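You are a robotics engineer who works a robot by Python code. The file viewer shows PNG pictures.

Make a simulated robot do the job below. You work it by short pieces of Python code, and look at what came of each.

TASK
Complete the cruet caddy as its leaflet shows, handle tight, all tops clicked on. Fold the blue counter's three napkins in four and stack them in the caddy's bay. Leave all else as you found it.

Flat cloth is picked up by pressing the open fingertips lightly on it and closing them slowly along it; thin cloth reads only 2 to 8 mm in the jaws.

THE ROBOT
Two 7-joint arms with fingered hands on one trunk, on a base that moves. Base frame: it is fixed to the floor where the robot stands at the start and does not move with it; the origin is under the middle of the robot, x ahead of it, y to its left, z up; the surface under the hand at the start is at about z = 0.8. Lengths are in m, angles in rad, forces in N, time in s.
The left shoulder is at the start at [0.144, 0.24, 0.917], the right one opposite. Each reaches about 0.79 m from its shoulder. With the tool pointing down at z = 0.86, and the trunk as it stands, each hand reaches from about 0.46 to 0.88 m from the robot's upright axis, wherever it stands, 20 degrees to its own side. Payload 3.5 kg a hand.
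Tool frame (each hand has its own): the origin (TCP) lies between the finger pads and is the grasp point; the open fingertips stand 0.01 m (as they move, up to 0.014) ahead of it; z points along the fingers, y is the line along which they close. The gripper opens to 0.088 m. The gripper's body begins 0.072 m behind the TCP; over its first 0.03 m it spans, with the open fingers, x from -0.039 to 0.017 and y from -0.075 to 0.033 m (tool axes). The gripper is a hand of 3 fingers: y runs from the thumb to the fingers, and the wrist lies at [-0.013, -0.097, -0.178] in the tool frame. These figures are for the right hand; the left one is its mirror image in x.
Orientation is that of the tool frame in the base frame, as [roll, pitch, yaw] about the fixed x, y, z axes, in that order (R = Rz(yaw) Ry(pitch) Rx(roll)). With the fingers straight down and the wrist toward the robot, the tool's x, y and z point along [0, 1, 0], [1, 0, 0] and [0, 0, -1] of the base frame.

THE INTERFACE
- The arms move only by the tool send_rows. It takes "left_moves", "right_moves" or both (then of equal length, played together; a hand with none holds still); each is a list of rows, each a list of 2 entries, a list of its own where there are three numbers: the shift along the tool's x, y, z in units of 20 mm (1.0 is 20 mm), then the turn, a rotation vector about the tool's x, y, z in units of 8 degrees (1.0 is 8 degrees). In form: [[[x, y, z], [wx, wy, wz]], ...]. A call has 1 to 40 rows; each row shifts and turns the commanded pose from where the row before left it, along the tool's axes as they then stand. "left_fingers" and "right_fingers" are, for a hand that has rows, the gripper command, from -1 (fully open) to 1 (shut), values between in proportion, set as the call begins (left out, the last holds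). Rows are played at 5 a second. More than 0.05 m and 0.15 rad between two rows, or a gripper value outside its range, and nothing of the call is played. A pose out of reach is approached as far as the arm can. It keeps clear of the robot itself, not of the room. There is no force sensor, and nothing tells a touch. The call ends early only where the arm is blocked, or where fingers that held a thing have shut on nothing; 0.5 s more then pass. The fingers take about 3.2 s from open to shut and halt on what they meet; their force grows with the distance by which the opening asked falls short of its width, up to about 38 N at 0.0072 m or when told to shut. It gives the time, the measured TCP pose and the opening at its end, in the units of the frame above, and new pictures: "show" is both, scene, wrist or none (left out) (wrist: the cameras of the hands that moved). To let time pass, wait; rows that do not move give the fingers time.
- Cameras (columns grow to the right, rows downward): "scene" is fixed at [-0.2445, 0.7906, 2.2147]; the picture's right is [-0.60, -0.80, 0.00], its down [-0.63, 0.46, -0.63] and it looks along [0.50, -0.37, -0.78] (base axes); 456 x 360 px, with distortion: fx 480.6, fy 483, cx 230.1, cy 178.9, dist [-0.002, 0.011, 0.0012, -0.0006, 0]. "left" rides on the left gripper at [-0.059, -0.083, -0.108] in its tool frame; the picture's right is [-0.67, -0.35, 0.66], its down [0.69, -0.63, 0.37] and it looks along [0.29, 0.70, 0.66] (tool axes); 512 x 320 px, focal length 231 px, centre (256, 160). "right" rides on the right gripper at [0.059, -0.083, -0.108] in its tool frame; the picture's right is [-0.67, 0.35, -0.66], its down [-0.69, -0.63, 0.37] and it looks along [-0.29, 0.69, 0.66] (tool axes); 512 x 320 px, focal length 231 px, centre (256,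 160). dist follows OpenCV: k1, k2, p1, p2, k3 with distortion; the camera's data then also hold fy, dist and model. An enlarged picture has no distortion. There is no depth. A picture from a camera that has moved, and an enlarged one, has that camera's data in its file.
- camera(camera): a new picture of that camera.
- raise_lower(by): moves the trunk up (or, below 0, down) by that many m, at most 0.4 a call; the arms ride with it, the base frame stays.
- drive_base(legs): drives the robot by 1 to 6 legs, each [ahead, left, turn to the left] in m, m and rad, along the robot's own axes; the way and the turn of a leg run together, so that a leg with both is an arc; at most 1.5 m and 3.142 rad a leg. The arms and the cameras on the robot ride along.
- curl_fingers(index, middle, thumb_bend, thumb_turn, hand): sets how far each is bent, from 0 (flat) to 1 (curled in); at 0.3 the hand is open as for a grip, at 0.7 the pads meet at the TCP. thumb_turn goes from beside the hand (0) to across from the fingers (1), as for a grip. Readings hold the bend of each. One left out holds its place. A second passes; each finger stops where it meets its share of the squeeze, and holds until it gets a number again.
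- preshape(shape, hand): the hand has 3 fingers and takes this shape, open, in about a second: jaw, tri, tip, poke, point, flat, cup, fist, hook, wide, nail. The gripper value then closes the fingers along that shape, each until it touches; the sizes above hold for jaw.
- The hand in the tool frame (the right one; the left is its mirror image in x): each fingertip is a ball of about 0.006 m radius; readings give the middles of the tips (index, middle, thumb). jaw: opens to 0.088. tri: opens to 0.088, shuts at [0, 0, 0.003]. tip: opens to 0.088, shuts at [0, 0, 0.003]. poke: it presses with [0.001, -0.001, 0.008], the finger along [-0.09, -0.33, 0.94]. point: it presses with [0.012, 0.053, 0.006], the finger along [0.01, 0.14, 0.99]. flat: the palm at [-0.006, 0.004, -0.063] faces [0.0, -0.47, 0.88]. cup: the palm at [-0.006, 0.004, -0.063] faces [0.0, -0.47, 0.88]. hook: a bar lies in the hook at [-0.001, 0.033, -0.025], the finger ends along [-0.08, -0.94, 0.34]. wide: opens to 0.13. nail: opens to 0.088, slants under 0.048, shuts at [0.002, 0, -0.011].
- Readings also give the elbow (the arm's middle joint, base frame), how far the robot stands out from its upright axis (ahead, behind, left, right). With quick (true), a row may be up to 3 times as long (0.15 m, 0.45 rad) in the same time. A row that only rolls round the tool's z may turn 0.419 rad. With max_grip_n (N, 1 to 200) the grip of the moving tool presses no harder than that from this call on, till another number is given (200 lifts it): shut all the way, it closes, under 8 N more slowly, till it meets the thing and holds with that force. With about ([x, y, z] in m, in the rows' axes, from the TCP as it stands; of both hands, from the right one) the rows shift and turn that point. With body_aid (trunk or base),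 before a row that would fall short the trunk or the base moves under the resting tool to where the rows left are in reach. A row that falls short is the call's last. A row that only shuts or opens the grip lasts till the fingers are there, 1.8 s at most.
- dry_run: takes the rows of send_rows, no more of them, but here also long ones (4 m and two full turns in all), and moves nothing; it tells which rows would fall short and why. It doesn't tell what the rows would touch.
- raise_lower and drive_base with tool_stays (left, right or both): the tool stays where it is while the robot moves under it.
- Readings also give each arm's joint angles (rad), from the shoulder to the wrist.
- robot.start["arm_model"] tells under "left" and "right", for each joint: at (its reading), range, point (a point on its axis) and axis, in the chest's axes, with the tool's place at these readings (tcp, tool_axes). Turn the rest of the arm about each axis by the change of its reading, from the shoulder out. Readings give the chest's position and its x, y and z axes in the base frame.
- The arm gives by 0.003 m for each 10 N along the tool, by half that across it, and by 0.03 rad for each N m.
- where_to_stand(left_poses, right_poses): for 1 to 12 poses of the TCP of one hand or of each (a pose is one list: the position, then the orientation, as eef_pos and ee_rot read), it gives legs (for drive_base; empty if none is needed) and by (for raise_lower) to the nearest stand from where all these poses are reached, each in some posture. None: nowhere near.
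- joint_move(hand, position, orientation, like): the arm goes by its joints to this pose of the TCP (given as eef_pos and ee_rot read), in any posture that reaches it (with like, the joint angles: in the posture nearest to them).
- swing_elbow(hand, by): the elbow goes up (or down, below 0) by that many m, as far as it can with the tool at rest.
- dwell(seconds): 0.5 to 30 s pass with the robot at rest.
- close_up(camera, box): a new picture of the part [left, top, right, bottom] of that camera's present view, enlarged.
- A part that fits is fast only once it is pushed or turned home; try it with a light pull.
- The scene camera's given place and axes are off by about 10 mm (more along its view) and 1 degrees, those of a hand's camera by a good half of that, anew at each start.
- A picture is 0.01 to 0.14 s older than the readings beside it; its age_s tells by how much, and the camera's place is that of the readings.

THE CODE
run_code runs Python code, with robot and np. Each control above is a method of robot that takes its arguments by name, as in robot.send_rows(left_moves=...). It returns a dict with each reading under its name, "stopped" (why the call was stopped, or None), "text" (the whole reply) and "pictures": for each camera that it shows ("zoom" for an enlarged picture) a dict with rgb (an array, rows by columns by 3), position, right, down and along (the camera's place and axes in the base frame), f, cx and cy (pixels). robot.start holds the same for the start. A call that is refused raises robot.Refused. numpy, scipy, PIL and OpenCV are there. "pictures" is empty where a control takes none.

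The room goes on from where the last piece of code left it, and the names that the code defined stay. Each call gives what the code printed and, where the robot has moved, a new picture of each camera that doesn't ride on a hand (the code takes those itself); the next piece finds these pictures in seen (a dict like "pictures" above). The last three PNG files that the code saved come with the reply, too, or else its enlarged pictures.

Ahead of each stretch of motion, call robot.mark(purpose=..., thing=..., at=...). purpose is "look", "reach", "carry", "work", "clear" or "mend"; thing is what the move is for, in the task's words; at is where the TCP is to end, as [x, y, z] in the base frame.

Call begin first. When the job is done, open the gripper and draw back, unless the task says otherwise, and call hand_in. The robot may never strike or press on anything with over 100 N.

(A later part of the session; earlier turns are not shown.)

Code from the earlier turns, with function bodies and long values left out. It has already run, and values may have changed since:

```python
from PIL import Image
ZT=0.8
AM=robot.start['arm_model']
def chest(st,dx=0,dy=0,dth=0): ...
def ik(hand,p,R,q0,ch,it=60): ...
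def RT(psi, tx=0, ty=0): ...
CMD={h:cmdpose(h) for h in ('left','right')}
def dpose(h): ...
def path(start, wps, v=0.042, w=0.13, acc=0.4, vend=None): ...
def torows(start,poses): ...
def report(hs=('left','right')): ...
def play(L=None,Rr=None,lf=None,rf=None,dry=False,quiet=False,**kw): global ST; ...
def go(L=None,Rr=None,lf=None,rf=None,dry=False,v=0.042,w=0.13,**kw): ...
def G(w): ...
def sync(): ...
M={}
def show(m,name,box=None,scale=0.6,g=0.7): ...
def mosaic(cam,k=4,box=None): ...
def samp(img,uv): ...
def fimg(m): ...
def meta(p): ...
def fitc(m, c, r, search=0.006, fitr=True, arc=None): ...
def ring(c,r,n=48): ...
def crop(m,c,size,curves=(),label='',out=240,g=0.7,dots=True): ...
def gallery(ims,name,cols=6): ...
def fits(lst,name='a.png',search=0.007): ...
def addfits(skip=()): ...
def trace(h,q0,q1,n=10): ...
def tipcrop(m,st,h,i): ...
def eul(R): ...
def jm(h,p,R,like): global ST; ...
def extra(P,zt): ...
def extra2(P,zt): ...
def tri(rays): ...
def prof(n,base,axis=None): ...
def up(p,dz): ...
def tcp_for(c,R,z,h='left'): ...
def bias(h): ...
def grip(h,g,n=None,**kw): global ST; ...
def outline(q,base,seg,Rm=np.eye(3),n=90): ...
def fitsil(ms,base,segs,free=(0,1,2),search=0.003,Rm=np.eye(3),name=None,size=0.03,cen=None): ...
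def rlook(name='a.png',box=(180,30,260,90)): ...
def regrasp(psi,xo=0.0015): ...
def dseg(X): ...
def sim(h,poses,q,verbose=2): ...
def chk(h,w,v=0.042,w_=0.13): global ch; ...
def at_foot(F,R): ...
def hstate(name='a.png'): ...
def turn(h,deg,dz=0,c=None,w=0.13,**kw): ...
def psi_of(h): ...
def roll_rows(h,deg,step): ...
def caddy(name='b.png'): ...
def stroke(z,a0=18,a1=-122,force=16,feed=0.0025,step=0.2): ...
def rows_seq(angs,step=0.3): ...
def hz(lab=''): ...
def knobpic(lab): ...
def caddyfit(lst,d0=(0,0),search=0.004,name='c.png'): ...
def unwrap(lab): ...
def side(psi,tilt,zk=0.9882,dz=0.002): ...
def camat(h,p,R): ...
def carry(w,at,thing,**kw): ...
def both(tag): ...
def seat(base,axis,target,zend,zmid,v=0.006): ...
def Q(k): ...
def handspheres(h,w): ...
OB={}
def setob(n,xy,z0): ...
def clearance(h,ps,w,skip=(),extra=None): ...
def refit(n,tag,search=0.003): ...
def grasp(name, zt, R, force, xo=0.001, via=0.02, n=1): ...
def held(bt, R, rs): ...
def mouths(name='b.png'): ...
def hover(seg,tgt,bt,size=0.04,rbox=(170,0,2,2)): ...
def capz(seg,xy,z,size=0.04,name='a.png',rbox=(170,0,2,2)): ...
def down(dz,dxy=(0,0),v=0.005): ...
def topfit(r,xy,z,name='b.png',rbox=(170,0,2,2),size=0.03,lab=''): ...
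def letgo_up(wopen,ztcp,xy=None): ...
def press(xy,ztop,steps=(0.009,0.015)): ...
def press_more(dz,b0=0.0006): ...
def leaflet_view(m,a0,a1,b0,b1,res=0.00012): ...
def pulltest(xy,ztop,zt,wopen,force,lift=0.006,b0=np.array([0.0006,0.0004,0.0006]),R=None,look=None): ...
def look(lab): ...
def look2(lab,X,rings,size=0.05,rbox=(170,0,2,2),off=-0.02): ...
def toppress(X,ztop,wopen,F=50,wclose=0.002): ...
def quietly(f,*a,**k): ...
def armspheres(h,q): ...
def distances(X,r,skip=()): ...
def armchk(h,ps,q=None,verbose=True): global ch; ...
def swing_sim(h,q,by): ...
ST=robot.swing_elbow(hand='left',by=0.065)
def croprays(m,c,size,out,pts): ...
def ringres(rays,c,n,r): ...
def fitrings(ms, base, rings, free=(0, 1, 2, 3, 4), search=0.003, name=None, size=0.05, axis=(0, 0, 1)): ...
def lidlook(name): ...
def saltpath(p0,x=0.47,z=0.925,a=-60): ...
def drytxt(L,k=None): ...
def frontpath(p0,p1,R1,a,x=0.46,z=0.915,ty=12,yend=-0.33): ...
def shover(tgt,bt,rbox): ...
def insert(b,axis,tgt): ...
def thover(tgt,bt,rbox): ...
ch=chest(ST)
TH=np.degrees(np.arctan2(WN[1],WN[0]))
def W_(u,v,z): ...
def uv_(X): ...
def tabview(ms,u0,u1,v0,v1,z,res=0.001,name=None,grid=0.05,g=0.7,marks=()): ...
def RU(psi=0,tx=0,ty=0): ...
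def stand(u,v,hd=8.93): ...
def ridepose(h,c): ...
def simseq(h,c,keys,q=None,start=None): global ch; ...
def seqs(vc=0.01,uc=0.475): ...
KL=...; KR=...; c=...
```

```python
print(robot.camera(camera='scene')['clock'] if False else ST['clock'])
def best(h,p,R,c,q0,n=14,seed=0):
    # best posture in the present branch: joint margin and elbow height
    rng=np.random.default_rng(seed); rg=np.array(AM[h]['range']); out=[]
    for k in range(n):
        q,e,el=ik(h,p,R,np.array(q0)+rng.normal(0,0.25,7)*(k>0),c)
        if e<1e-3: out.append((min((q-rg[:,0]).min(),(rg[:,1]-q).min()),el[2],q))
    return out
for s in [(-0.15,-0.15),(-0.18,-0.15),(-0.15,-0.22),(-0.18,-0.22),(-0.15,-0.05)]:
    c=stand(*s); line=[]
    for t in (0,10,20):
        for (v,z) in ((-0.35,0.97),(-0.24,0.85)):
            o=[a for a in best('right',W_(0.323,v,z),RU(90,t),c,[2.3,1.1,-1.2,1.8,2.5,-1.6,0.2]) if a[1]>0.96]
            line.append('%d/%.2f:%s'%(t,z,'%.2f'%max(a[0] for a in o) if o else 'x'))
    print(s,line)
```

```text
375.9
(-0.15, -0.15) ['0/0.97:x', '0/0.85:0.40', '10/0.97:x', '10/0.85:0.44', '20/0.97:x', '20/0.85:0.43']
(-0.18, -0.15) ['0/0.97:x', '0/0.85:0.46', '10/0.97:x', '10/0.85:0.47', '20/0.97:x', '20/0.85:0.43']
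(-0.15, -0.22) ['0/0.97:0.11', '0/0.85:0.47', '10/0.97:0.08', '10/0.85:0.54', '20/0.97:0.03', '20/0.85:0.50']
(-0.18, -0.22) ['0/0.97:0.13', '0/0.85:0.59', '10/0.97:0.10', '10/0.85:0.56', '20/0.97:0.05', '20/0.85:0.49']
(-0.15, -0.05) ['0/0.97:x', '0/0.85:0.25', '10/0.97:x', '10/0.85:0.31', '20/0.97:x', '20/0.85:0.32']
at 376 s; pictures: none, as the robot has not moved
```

```python
def leg_to(u,v,hd=8.93):
    b=np.array(ST['robot x, y, heading']); X=W_(u,v,0)[:2]-b[:2]; th=np.radians(hd)-b[2]
    a=-(b[2]+th/2); d=np.array([[np.cos(a),-np.sin(a)],[np.sin(a),np.cos(a)]])@X*(1 if abs(th)<1e-4 else (th/2)/np.sin(th/2))
    return [float(d[0]),float(d[1]),float(th)]
def drive(u,v,hd=8.93,**kw):
    global ST,ch
    lg=leg_to(u,v,hd); ST=robot.drive_base(legs=[lg],**kw); sync(); ch=chest(ST); b=ST['robot x, y, heading']
    print('leg',np.round(lg,3),'stopped',ST['stopped'],'base uv',uv_(np.array([b[0],b[1],0]))[:2].round(3),'hd %.1f'%np.degrees(b[2]))
robot.mark(purpose='reach',thing='orange napkin',at=[float(a) for a in W_(0.417,0.13,0.81)])
drive(-0.16,-0.18); report()
print(uv_(CMD['left'][0]),uv_(CMD['right'][0]),ST['chest position'],ST['trunk travel left (down, up)'])
M['N1']=mosaic('scene',6,(76,60,5,5))
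tabview([M['N1']],0.2,0.66,-0.45,0.55,ZT,0.0008,'b.png')
```

```text
leg [-0.159  0.021  0.159] stopped None base uv [-0.159 -0.182] hd 9.2
t 377.9 stopped None
left [ 0.2679 -0.26    0.9117] psi -89.0 w 0.0572 meas-cmd [ 0.8 -0.3 -0.1] [ 0.07  0.1  -0.06] q [2.269, 0.668, -1.101, 1.932, 2.229, -1.281, 0.485] el [0.273, 0.119, 1.04]
right [ 0.3392 -0.4873  0.9701] psi 65.9 w 0.0396 meas-cmd [ 1.  -1.2 -1. ] [ 0.06  0.1  -0.01] q [2.388, 2.48, -1.396, 2.203, 2.784, -1.304, -0.365] el [0.009, -0.7, 0.968]
[ 0.2235 -0.298   0.9118] [ 0.2586 -0.5327  0.9711] [-0.0258, -0.1876, 0.9351] [-0.04, 0.414]
at 378 s; pictures: scene, b.png
```

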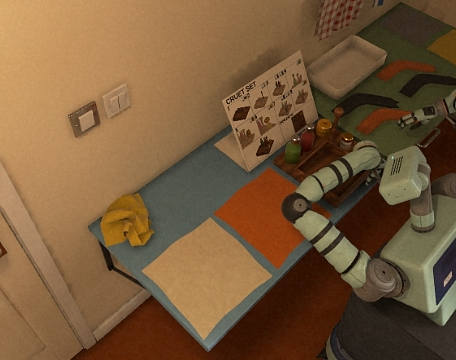

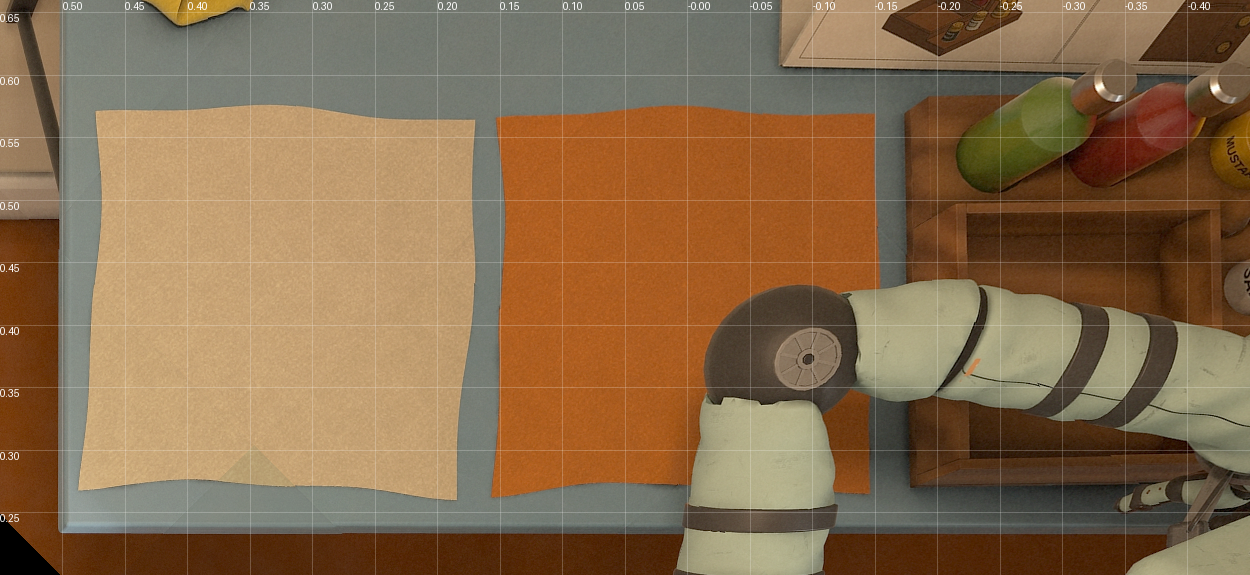

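```python
zp=ZT+0.009
WL=[(W_(0.40,0.06,0.915),RU(-10),0.10),(W_(0.42,0.11,0.85),RU(),0.03),(W_(0.42,0.11,zp+0.012),RU(),0.0,0.02),(W_(0.42,0.11,zp),RU(),0,0.006)]
WR=[(W_(0.39,-0.17,0.955),RU(8),0.10),(W_(0.42,-0.11,0.86),RU(),0.03),(W_(0.42,-0.11,zp+0.012),RU(),0.0,0.02),(W_(0.42,-0.11,zp),RU(),0,0.006)]
PL=path(CMD['left'],WL); PR=path(CMD['right'],WR); print(len(PL),len(PR))
def pad(A,B,front=False):
    n=max(len(A),len(B)); return [list(A)+[A[-1]]*(n-len(A)),list(B)+[B[-1]]*(n-len(B))]
def handgap(PL,PR,w=0.046):
    A,B=pad(PL,PR); sl=handspheres('left',w); sr=handspheres('right',w); o=[]
    for (p,R),(q,S) in zip(A,B):
        X=p+sl[:,:3]@R.T; Y=q+sr[:,:3]@S.T
        o.append((np.linalg.norm(X[:,None]-Y[None],axis=2)-sl[:,3,None]-sr[None,:,3]).min())
    print('hand gap mm',round(min(o)*1000),'at',int(np.argmin(o))); return min(o)
def checkall(PL,PR,w=0.046,dry=True):
    global ch
    ch=chest(ST)
    if PL is not None: clearance('left',PL,w); armchk('left',PL)
    if PR is not None: clearance('right',PR,w); armchk('right',PR)
    if PL is not None and PR is not None: handgap(PL,PR,w)
    if dry: return play(PL,PR,dry=True)
checkall(PL,PR)
```

```text
19 17
clearance mm {}
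arm: ik err 0.000 end elbow [0.065 0.334 1.015] q [ 1.98  1.71 -1.44  2.15  1.61 -1.26  1.38] {}
clearance mm {}
arm: ik err 0.000 end elbow [ 0.357 -0.356  1.018] q [ 2.25  0.57 -1.47  1.69  1.73 -1.77  2.21] {}
hand gap mm 36 at 11
19 rows; ['every row is in reach']
at 378 s; pictures: scene
```

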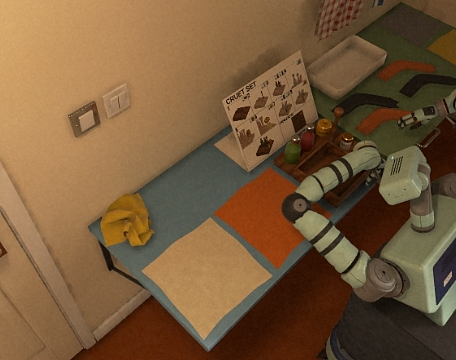

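```python
def align(PL,PR):
    n=max(len(PL),len(PR)); return [CMD['left']]*(n-len(PL))+list(PL),[CMD['right']]*(n-len(PR))+list(PR)
PL,PR=align(PL,PR); handgap(PL,PR)
play(PL,PR,lf=G(0.046),rf=G(0.046),max_grip_n=15)
print(ST['left_fingertips'],ST['right_fingertips'])
def handpics(tag,name='a.png',scale=1.5):
    ims=[]
    for h in ('left','right'):
        r=robot.camera(camera=h)['pictures'][h]; r=dict(r); r['cam']=h; M[tag+h[0]]=r
        im=Image.fromarray((255*(r['rgb']/255.)**0.7).astype(np.uint8)); ims.append(np.array(im.resize((int(512*scale),int(320*scale)),Image.LANCZOS)))
    Image.fromarray(np.concatenate(ims,1)).save(name)
handpics('O1')
```

```text
hand gap mm 53 at 14
t 382.2 stopped None
left [0.398  0.1752 0.8111] psi 8.7 w 0.0464 meas-cmd [0.2 1.3 0.5] [-0.29 -0.02 -0.21] q [1.974, 1.719, -1.417, 2.161, 1.616, -1.269, 1.388] el [0.061, 0.337, 1.015]
right [ 0.4315 -0.0427  0.8103] psi 9.1 w 0.0449 meas-cmd [-0.5  0.8 -0.3] [-0.1  -0.11  0.19] q [2.304, 0.59, -1.524, 1.717, 1.742, -1.714, 2.213] el [0.352, -0.356, 1.036]
[[-0.0049, 0.0293, 0.0029], [0.0087, 0.0287, 0.0034], [0.0002, -0.0299, 0.0032]] [[0.0043, 0.0293, 0.0032], [-0.0093, 0.0293, 0.0027], [-0.0004, -0.029, 0.0021]]
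at 382 s; pictures: scene, a.png
```

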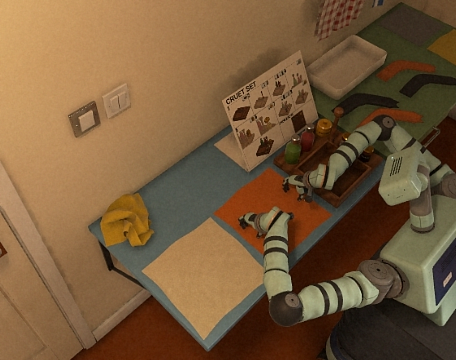

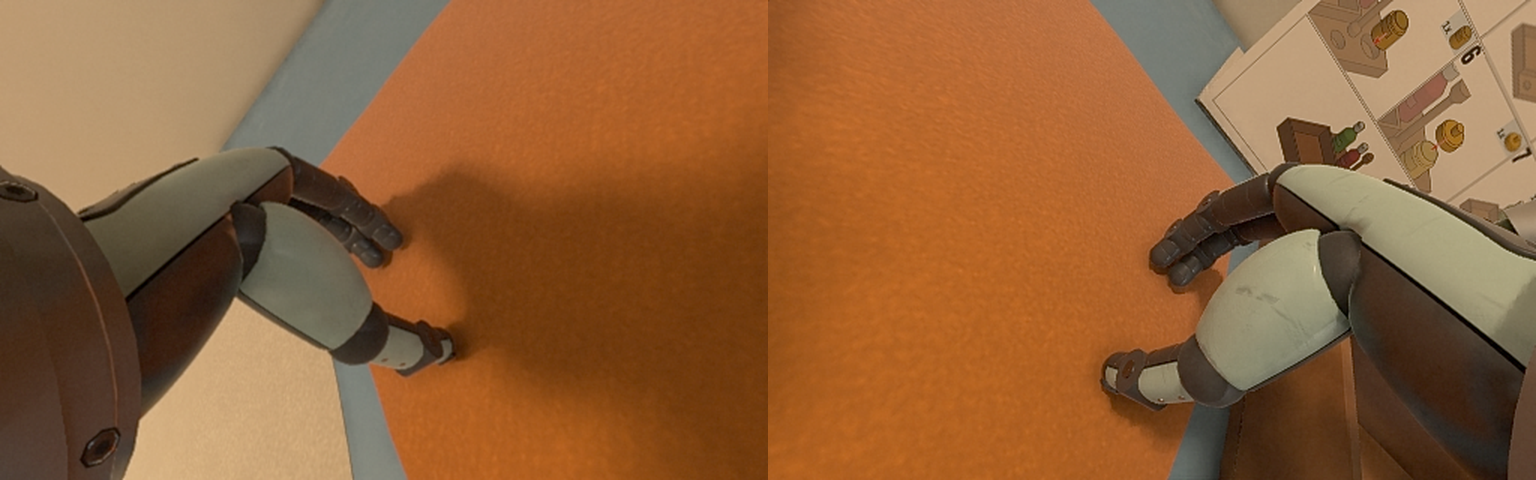

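```python
def shiftb(dL=None,dR=None,n=1,**kw):
    f=lambda h,d: None if d is None else [(CMD[h][0]+np.array(d)*(i+1)/n,CMD[h][1]) for i in range(n)]
    return play(f('left',dL),f('right',dR),**kw)
shiftb([0,0,-0.002],[0,0,-0.002])
print(ST['left_fingertips'],ST['right_fingertips'])
```

```text
t 382.9 stopped None
left [0.3983 0.1749 0.8107] psi 8.6 w 0.0464 meas-cmd [0.5 1.  2.1] [-0.27 -0.13 -0.32] q [1.969, 1.717, -1.417, 2.157, 1.613, -1.264, 1.384] el [0.062, 0.337, 1.014]
right [ 0.4317 -0.0425  0.8098] psi 9.1 w 0.0451 meas-cmd [-0.3  1.   1.2] [ 0.03 -0.2   0.19] q [2.3, 0.588, -1.524, 1.712, 1.738, -1.712, 2.211] el [0.352, -0.355, 1.035]
[[-0.0049, 0.0293, 0.0029], [0.0097, 0.0286, 0.0033], [0.0002, -0.0299, 0.0032]] [[0.0043, 0.0293, 0.0032], [-0.0093, 0.0293, 0.0027], [-0.0004, -0.029, 0.0021]]
at 383 s; pictures: scene
```

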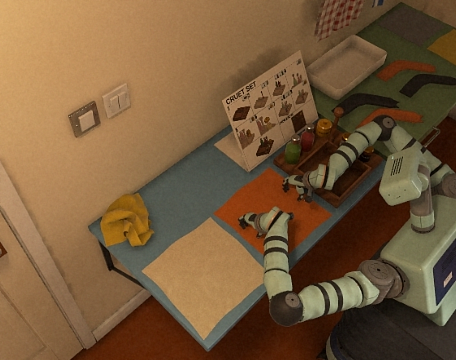

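```python
robot.mark(purpose='work',thing='orange napkin, first fold',at=[float(a) for a in W_(0.41,0.11,0.825)])
play([CMD['left']],[CMD['right']],lf=1,rf=1,max_grip_n=15)
print(ST['left_fingertips'],ST['right_fingertips'])
handpics('O2')
def tv(tag,u0=0.2,u1=0.66,v0=-0.45,v1=0.25,z=ZT,res=0.0007,name='b.png',box=(152,120,4,4)):
    M[tag]=mosaic('scene',6,box); return tabview([M[tag]],u0,u1,v0,v1,z,res,name)
M['O2']=mosaic('scene',6,(190,130,2,2)); show(M['O2'],'b.png',scale=1)
```

```text
t 386.1 stopped None
left [0.3976 0.1749 0.8111] psi 8.7 w 0.0 meas-cmd [-0.2  1.   2.5] [-0.29 -0.02 -0.21] q [1.97, 1.717, -1.417, 2.157, 1.616, -1.265, 1.384] el [0.062, 0.337, 1.014]
right [ 0.4314 -0.0422  0.8107] psi 9.1 w 0.0 meas-cmd [-0.6  1.3  2.1] [ 0.01 -0.09  0.19] q [2.3, 0.588, -1.522, 1.71, 1.74, -1.712, 2.208] el [0.352, -0.355, 1.035]
[[-0.0056, 0.0018, 0.0025], [0.0101, -0.0014, 0.0029], [-0.0004, -0.0088, 0.0025]] [[0.0062, 0.0011, 0.003], [-0.0111, 0.0038, 0.0045], [0.0001, -0.0085, 0.0034]]
at 386 s; pictures: scene, a.png, b.png
```

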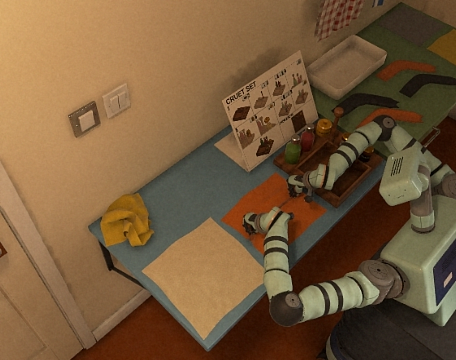

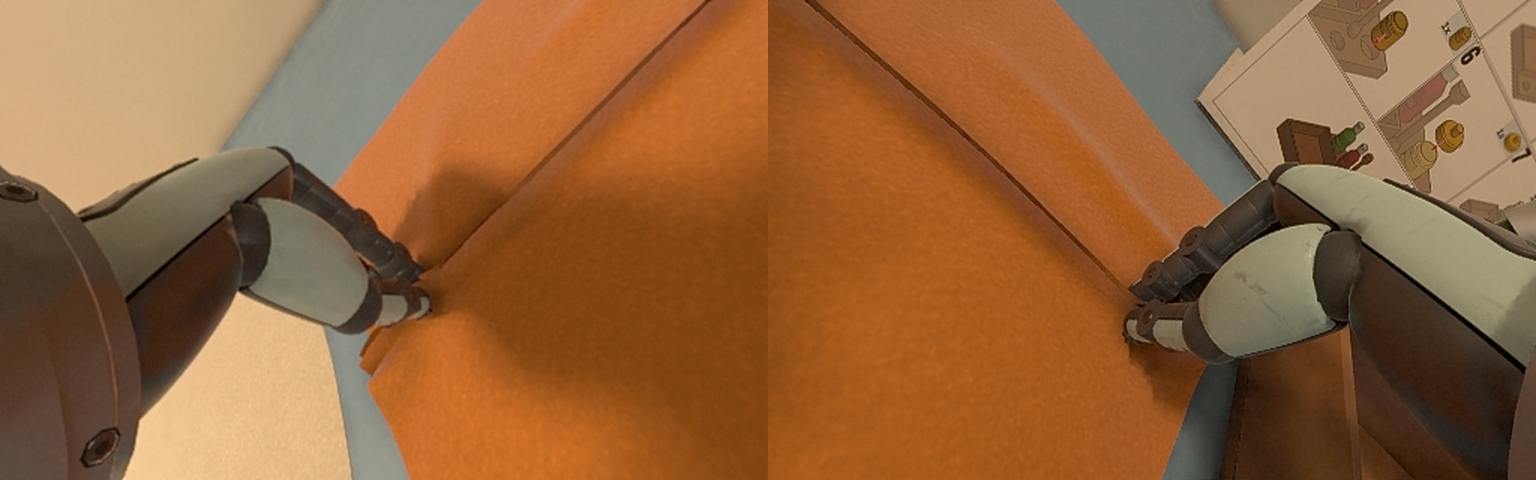

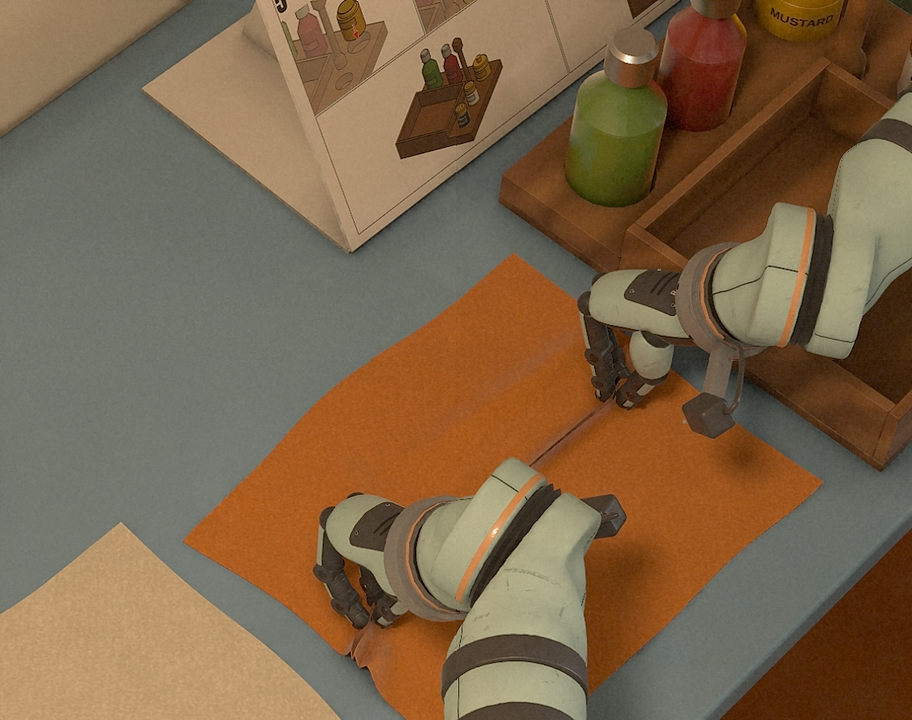

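```python
tv('O3',0.22,0.62,-0.25,0.22,res=0.0005,name='a.png')
M['O3l']=mosaic('left',4,(160,120,2,2)); M['O3r']=mosaic('right',4,(128,120,2,2))
show(M['O3l'],'b.png',scale=0.8); show(M['O3r'],'c.png',scale=0.8)
```

```text
at 386 s; pictures: a.png, b.png, c.png
```

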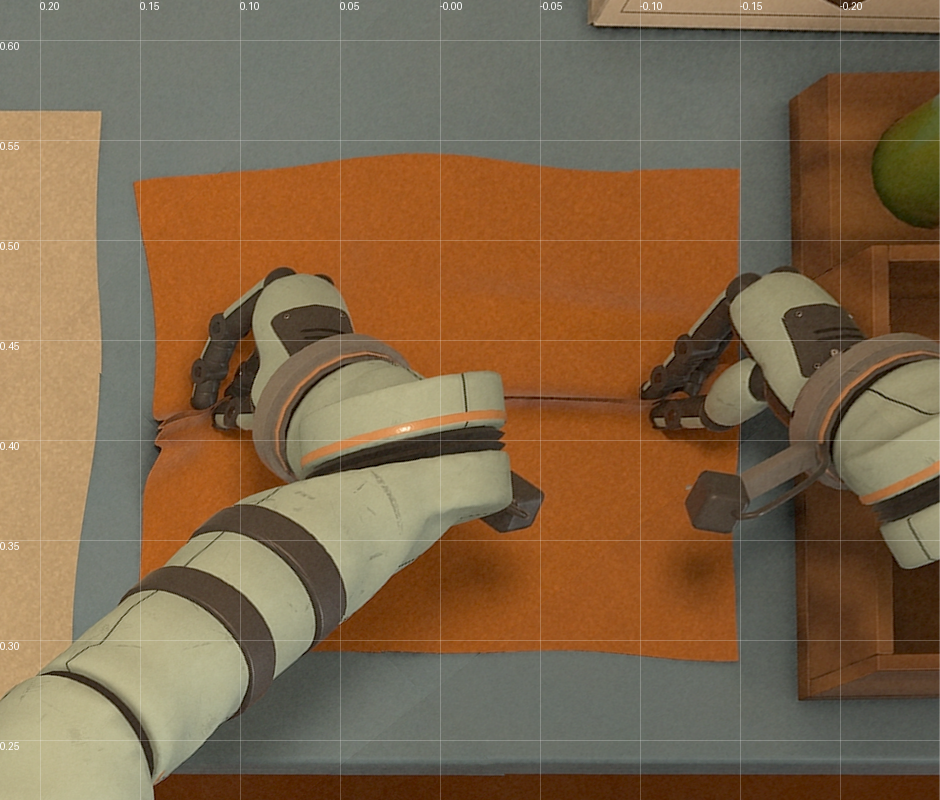

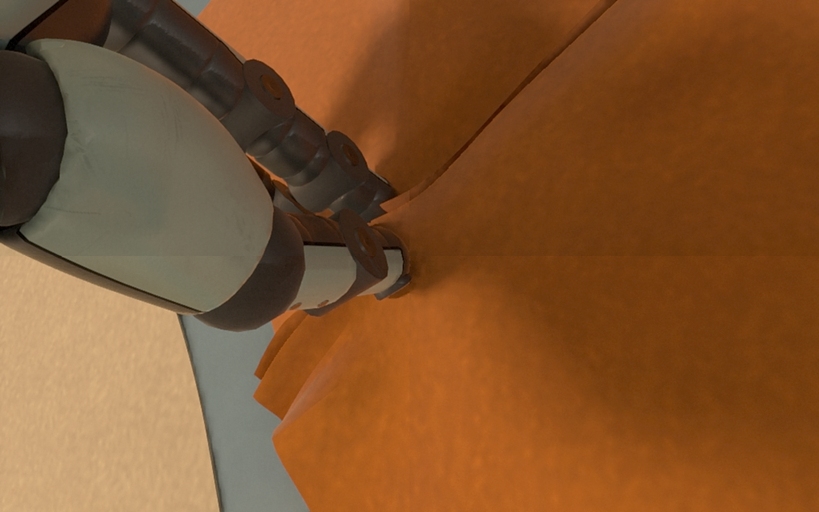

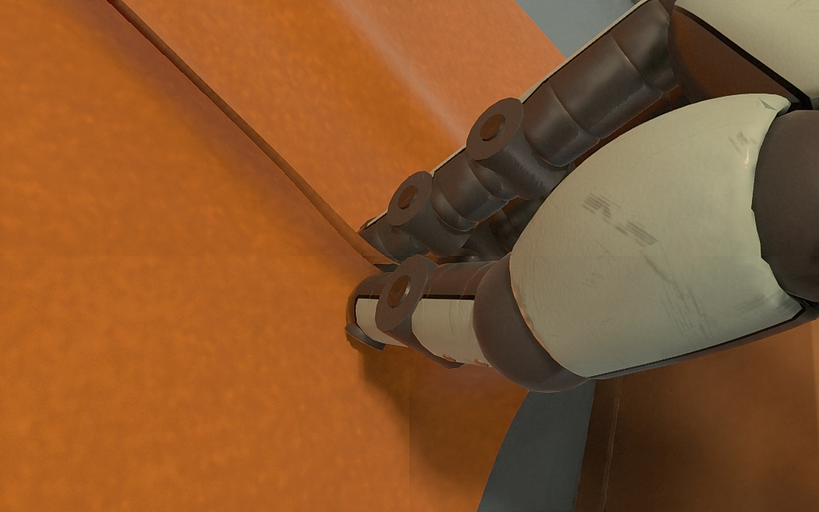

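```python
WL=[(W_(0.42,0.11,0.85),RU(),0.03,0.018),(W_(0.365,0.111,0.975),RU(0,5),0,0.028)]
WR=[(W_(0.42,-0.11,0.85),RU(),0.03,0.018),(W_(0.365,-0.111,0.975),RU(0,5),0,0.028)]
PL=path(CMD['left'],WL); PR=path(CMD['right'],WR)
if checkall(PL,PR,0.0):
    play(PL,PR)
    handpics('O4'); M['O4']=mosaic('scene',6,(190,130,2,2)); show(M['O4'],'b.png',scale=1)
```

```text
clearance mm {}
arm: ik err 0.000 end elbow [0.05  0.327 1.051] q [ 2.35  1.73 -1.28  2.01  2.29 -1.87  1.43] {}
clearance mm {}
arm: ik err 0.000 end elbow [ 0.305 -0.364  1.128] q [ 2.62  0.65 -1.41  1.58  2.27 -1.93  2.12] {}
hand gap mm 54 at 0
9 rows; ['every row is in reach']
t 388.6 stopped None
left [0.3441 0.1676 0.975 ] psi 8.7 w 0.0 meas-cmd [0.8 1.3 0. ] [-0.29 -0.03 -0.21] q [2.334, 1.737, -1.23, 2.019, 2.314, -1.897, 1.442] el [0.049, 0.3289, 1.049]
right [ 0.3781 -0.0516  0.9749] psi 9.0 w 0.0 meas-cmd [ 0.3  1.4 -0.1] [ 0.03 -0.21  0.08] q [2.632, 0.658, -1.405, 1.595, 2.283, -1.946, 2.14] el [0.304, -0.365, 1.13]
at 390 s; pictures: scene, a.png, b.png
```

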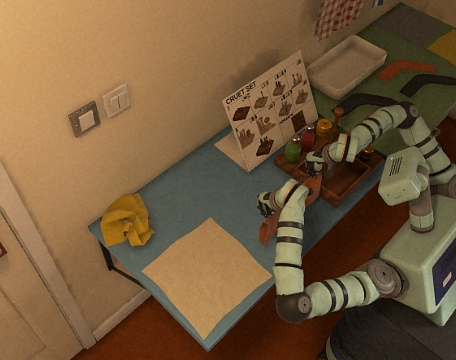

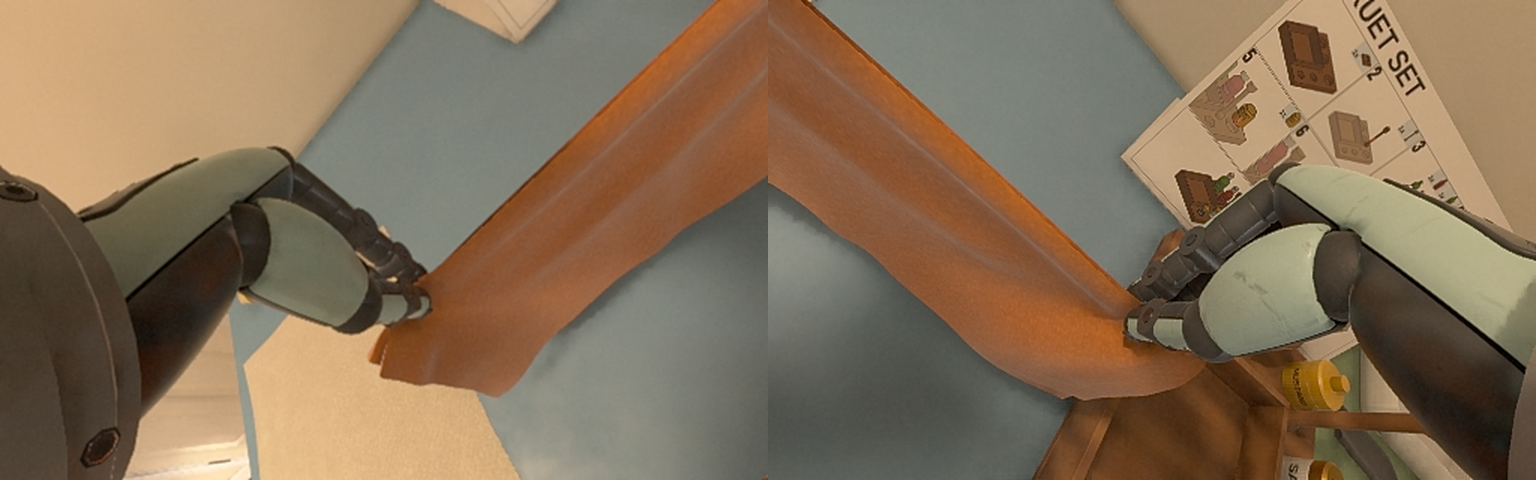

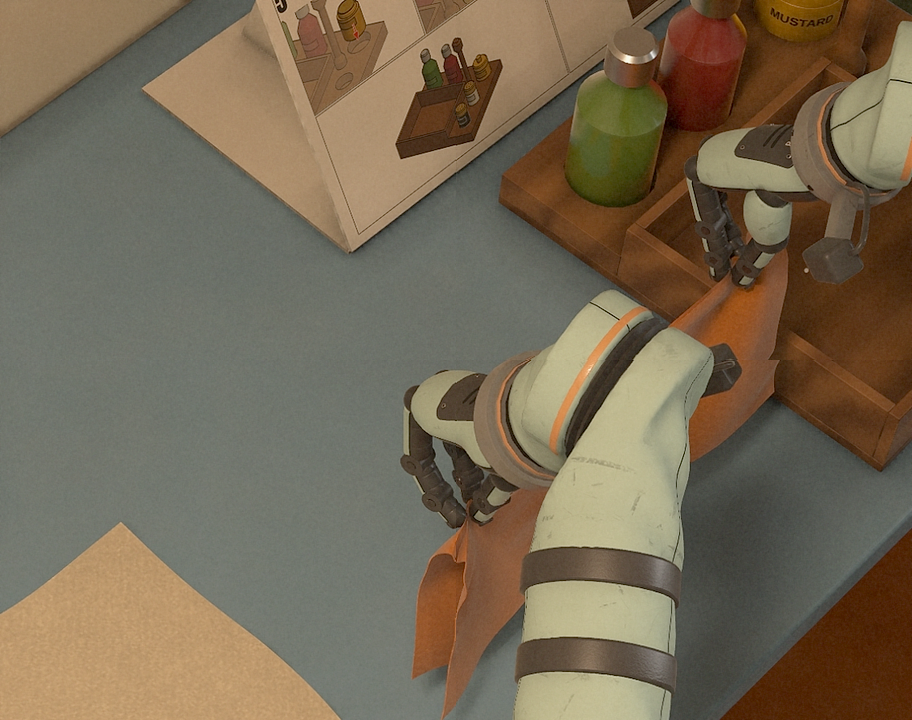

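```python
def two(keys,vl,vr):
    # keys: (u,z,tilt,blend,speed)
    return [path(CMD[h],[(W_(u,v,z),RU(0,t),b,s) for u,z,t,b,s in keys]) for h,v in (('left',vl),('right',vr))]
PL,PR=two([(0.392,0.94,9,0.02,0.02),(0.495,0.84,23,0.03,0.02),(0.53,0.824,25,0,0.012)],0.111,-0.111)
if checkall(PL,PR,0.03):
    play(PL,PR)
    handpics('O5'); M['O5']=mosaic('scene',6,(190,130,2,2)); show(M['O5'],'b.png',scale=1)
```

```text
clearance mm {}
arm: ik err 0.000 end elbow [0.211 0.257 0.995] q [ 2.03  1.15 -1.37  1.14  2.21 -1.77  1.  ] {}
clearance mm {'leaflet': (25, 13, 7)}
arm: ik err 0.002 end elbow [ 0.305 -0.219  0.984] q [ 2.26  0.08 -1.35  0.2   2.16 -1.85  1.19] {'green': (56, 13, 11)}
hand gap mm 56 at 2
14 rows; ['right hand would fall short: row 14 (row 14: the arm is stretched; short by 0.006 m and 0.0 rad; no clear posture reaches the last pose from here; it does with the base 0.1 m ahead and 0.0 to the left; it does with the tool turned by [0.192, -0.157, -0.07] rad about the base axes; with body_aid the robot looks for a place from which the rows are in reach)']
at 390 s; pictures: scene
```

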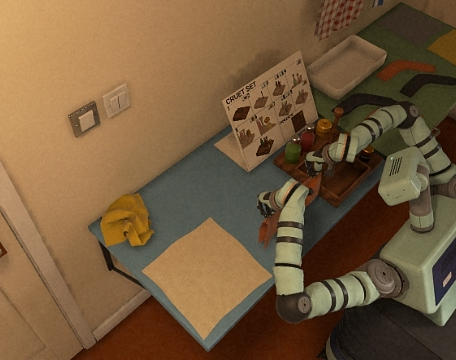

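```python
PL,PR=two([(0.378,0.94,7,0.02,0.02),(0.48,0.84,14,0.03,0.02),(0.515,0.822,15,0,0.012)],0.111,-0.111)
if checkall(PL,PR,0.03):
    play(PL,PR)
    handpics('O5'); M['O5']=mosaic('scene',6,(190,130,2,2)); show(M['O5'],'b.png',scale=1)
```

```text
clearance mm {}
arm: ik err 0.000 end elbow [0.172 0.291 0.998] q [ 1.99  1.32 -1.36  1.46  2.01 -1.56  1.08] {}
clearance mm {}
arm: ik err 0.000 end elbow [ 0.35  -0.304  0.995] q [ 2.21  0.39 -1.37  0.95  1.96 -1.73  1.58] {'green': (64, 12, 11)}
hand gap mm 56 at 0
13 rows; ['every row is in reach']
t 393.0 stopped None
left [0.4927 0.1909 0.8215] psi 8.8 w 0.0 meas-cmd [ 1.2  1.3 -0.5] [-0.09 -0.14 -0.09] q [2.021, 1.337, -1.386, 1.487, 2.018, -1.546, 1.082] el [0.168, 0.292, 1.003]
right [ 0.5269 -0.0285  0.8209] psi 9.1 w 0.0 meas-cmd [ 0.9  1.2 -1.1] [-0.15  0.2   0.19] q [2.222, 0.408, -1.381, 0.976, 1.972, -1.733, 1.595] el [0.349, -0.308, 0.999]
at 393 s; pictures: scene, a.png, b.png
```

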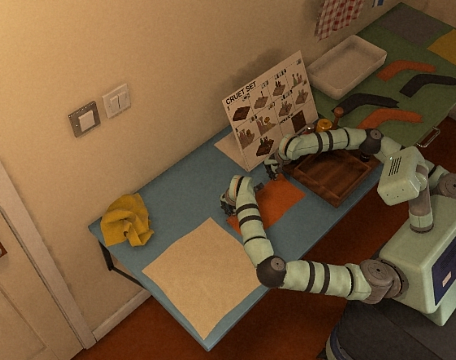

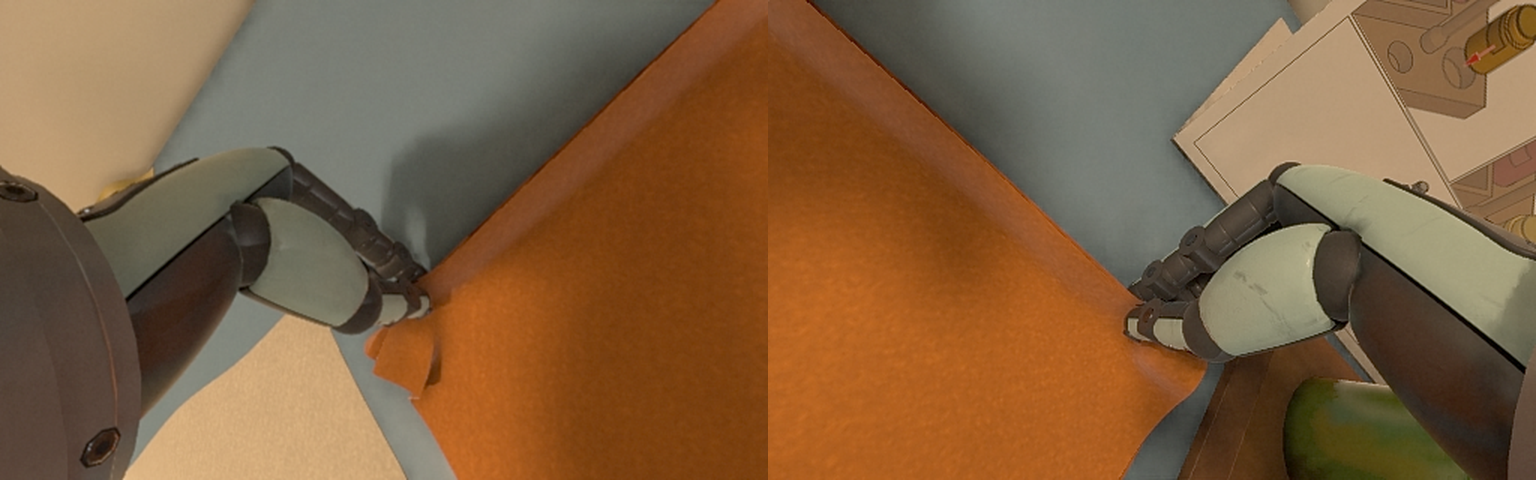

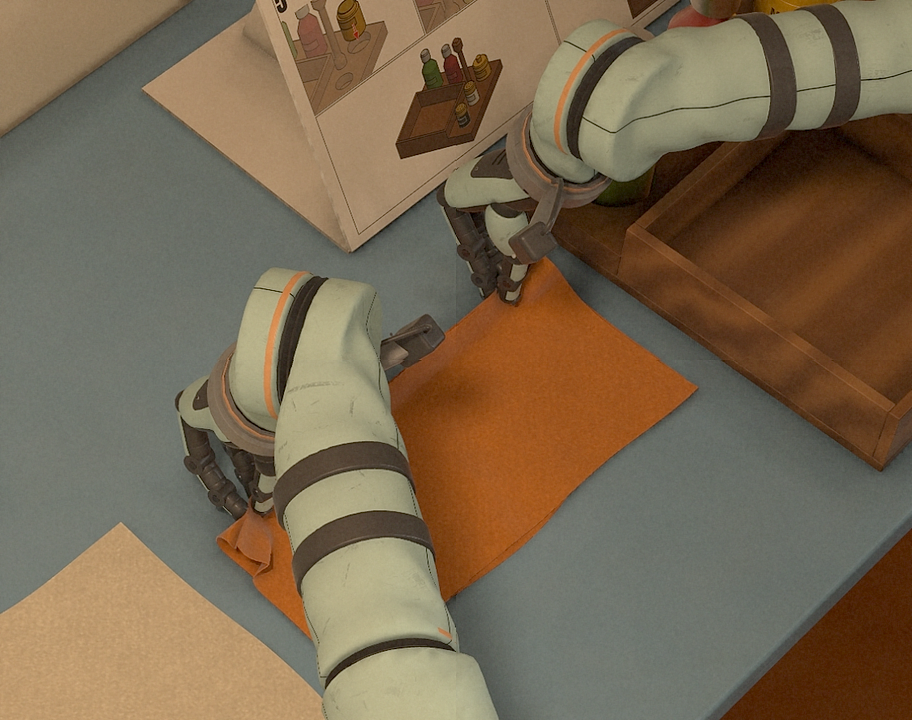

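```python
robot.mark(purpose='clear',thing='orange napkin',at=[float(a) for a in W_(0.52,0.11,0.87)])
play([CMD['left']],[CMD['right']],lf=G(0.03),rf=G(0.03),quiet=True)
print(ST['left_grip_width'],ST['right_grip_width'],ST['clock'])
PL=path(CMD['left'],[(W_(0.518,0.111,0.85),RU(0,10),0.02,0.02),(W_(0.51,0.10,0.885),RU(-15,0),0,0.03)])
PR=path(CMD['right'],[(W_(0.518,-0.111,0.85),RU(0,10),0.02,0.02),(W_(0.49,-0.10,0.885),RU(15,0),0,0.03)])
if checkall(PL,PR,0.03):
    play(PL,PR)
    handpics('O6'); M['O6']=mosaic('scene',6,(190,130,2,2)); show(M['O6'],'b.png',scale=1)
```

```text
0.0308 0.0321 395.0
clearance mm {}
arm: ik err 0.000 end elbow [0.134 0.312 1.011] q [ 2.01  1.47 -1.25  1.65  1.94 -1.34  0.81] {}
clearance mm {}
arm: ik err 0.000 end elbow [ 0.356 -0.352  1.028] q [ 2.27  0.58 -1.33  1.36  1.76 -1.6   1.55] {}
hand gap mm 56 at 0
7 rows; ['every row is in reach']
t 396.7 stopped None
left [0.4888 0.1778 0.8854] psi -6.0 w 0.0308 meas-cmd [ 0.5 -0.1  0.4] [-0.08  0.33  0.07] q [2.033, 1.478, -1.272, 1.658, 1.95, -1.346, 0.824] el [0.13, 0.312, 1.015]
right [ 0.4998 -0.0225  0.885 ] psi 23.8 w 0.0321 meas-cmd [0.2 0.2 0. ] [-0.02 -0.23 -0.14] q [2.276, 0.585, -1.325, 1.379, 1.759, -1.609, 1.571] el [0.353, -0.355, 1.031]
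at 397 s; pictures: scene, a.png, b.png
```

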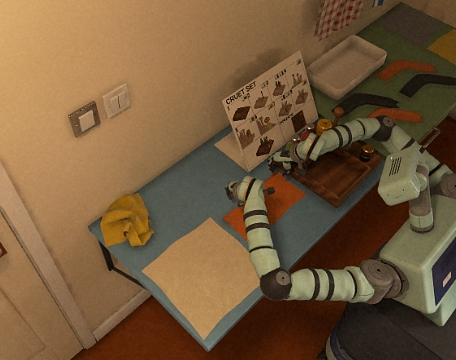

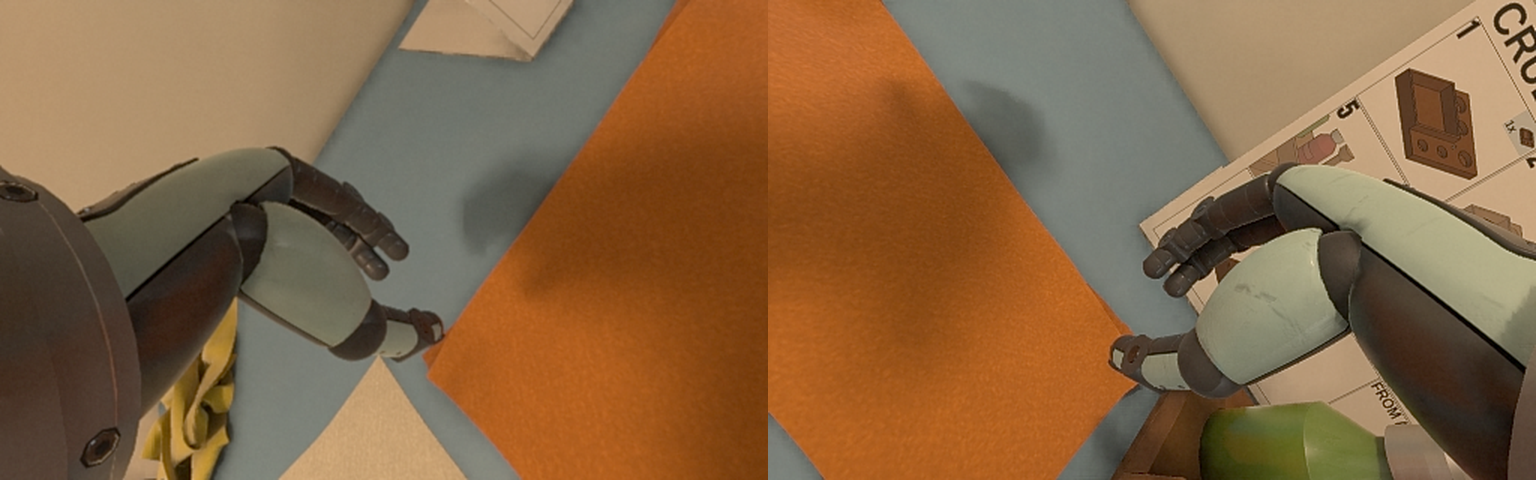

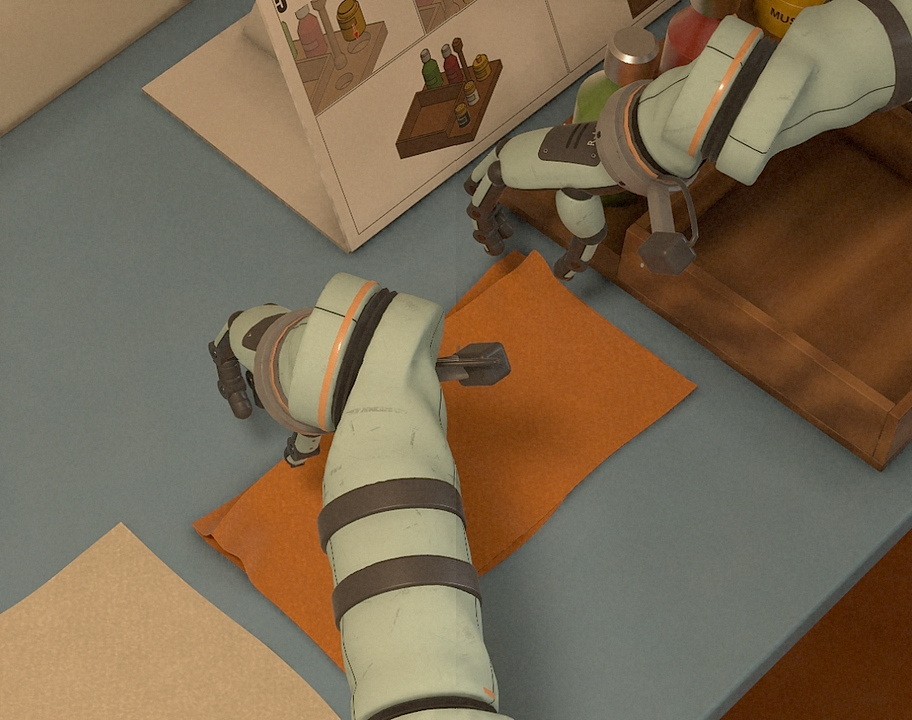

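```python
tv('O7',0.3,0.62,-0.22,0.22,z=ZT+0.004,res=0.0005,name='a.png')
M['O7l']=mosaic('left',4); M['O7r']=mosaic('right',4)
tabview([M['O7l']],0.3,0.62,-0.22,0.22,ZT+0.004,0.0005,'b.png'); tabview([M['O7r']],0.3,0.62,-0.22,0.22,ZT+0.004,0.0005,'c.png')
```

```text
at 397 s; pictures: a.png, b.png, c.png
```

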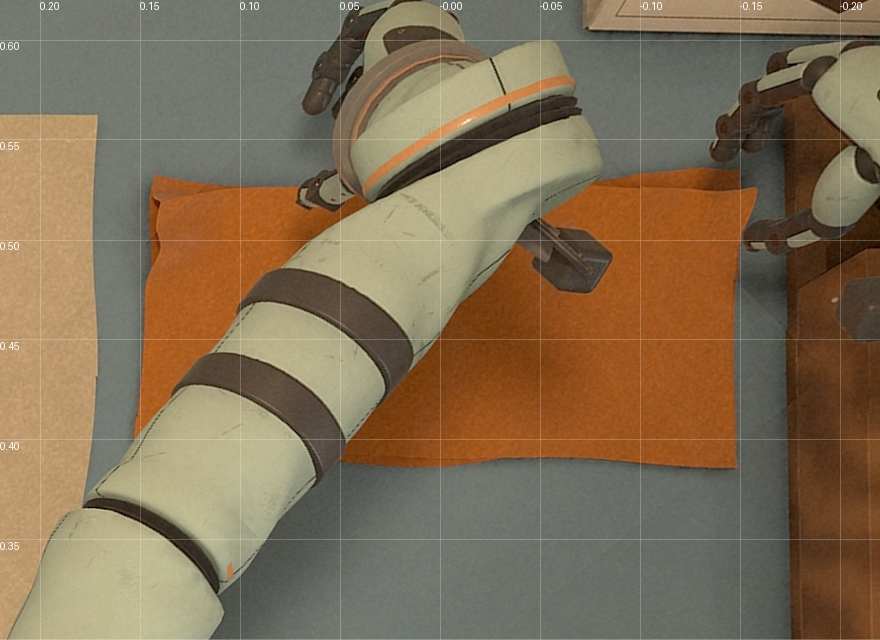

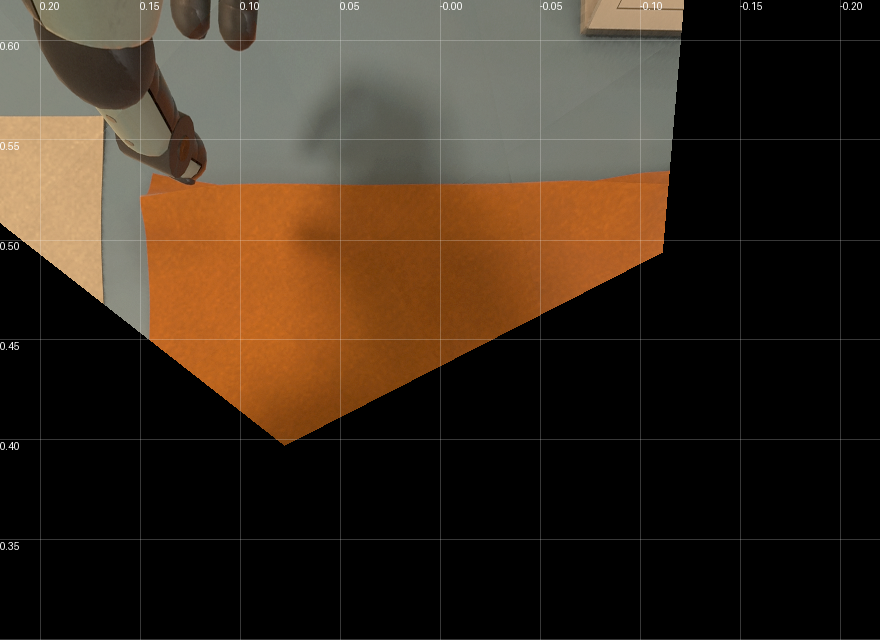

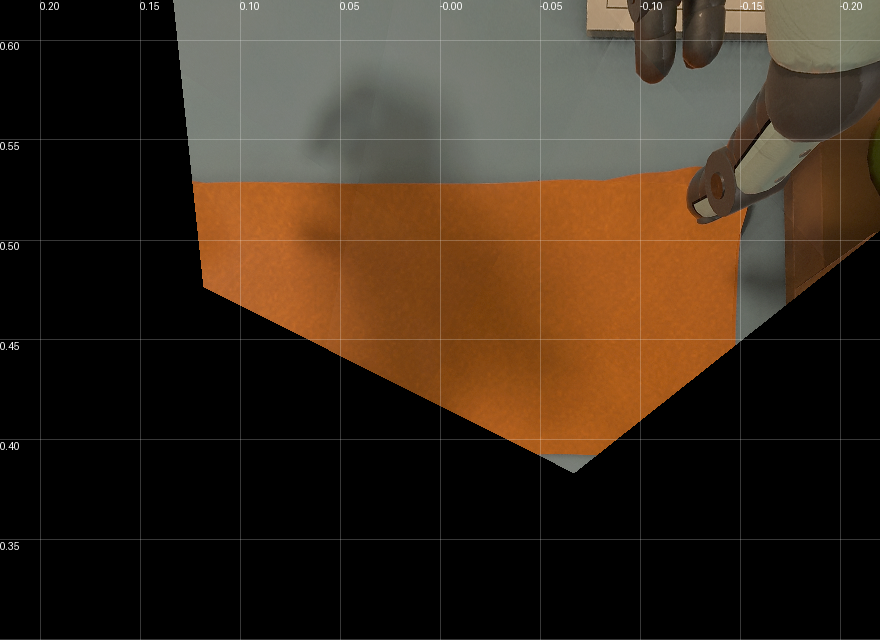

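```python
zp=ZT+0.0085
uL,uR,vc=0.505,0.413,0.001
PL=path(CMD['left'],[(W_(uL,vc+0.005,0.86),RU(-88),0.03),(W_(uL,vc,zp+0.012),RU(-90),0.0,0.02),(W_(uL,vc,zp),RU(-90),0,0.006)])
PR=path(CMD['right'],[(W_(uR,vc-0.01,0.86),RU(88),0.03),(W_(uR,vc,zp+0.012),RU(90),0.0,0.02),(W_(uR,vc,zp),RU(90),0,0.006)])
PL,PR=align(PL,PR); checkall(PL,PR,0.036)
# the rest of the fold, predicted
def fold2_keys(h,u0,u1,vc,zf):
    s=-90 if h=='left' else 90; sg=1 if h=='left' else -1
    return [(W_(u0,vc,0.86),RU(s),0.03,0.018),(W_((u0*2+u1)/3,vc-0.04,1.01),RU(s),0.06,0.03),(W_(u1,-0.205,1.005),RU(s),0.03,0.03),(W_(u1,-0.215,zf+0.135),RU(s,sg*3),0.02,0.02),(W_(u1,-0.32,zf+0.04),RU(s,sg*8),0.02,0.02),(W_(u1,-0.335,zf+0.025),RU(s,sg*8),0,0.012)]
QL=path(PL[-1],fold2_keys('left',uL,0.419,vc,0.81)); QR=path(PR[-1],fold2_keys('right',uR,0.327,vc,0.81))
checkall(PL+QL,PR+QR,0.02)
```

```text
clearance mm {}
arm: ik err 0.000 end elbow [0.223 0.254 0.946] q [ 1.81  1.07 -1.07  1.2   2.6  -1.66 -0.55] {}
clearance mm {}
arm: ik err 0.000 end elbow [ 0.353 -0.296  0.924] q [ 1.97  0.3  -1.    1.13  2.01 -1.43  0.04] {'pepper': (22, 14, 4), 'table': (67, 14, 4)}
hand gap mm 31 at 7
15 rows; ['every row is in reach']
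clearance mm {'handle': (22, 40, 7), 'salt': (23, 40, 2)}
arm: ik err 0.000 end elbow [0.295 0.033 0.986] q [ 2.18  0.35 -1.25  1.05  2.29 -1.46  0.01] {'green': (68, 40, 12)}
clearance mm {'pepper': (9, 40, 13)}
arm: ik err 0.000 end elbow [ 0.272 -0.631  0.898] q [ 1.25  1.34 -0.42  2.08  2.48 -1.48 -0.13] {'pepper': (22, 14, 4), 'table': (61, 36, 4)}
hand gap mm 31 at 7
41 rows; ['every row is in reach']
at 397 s; pictures: scene
```

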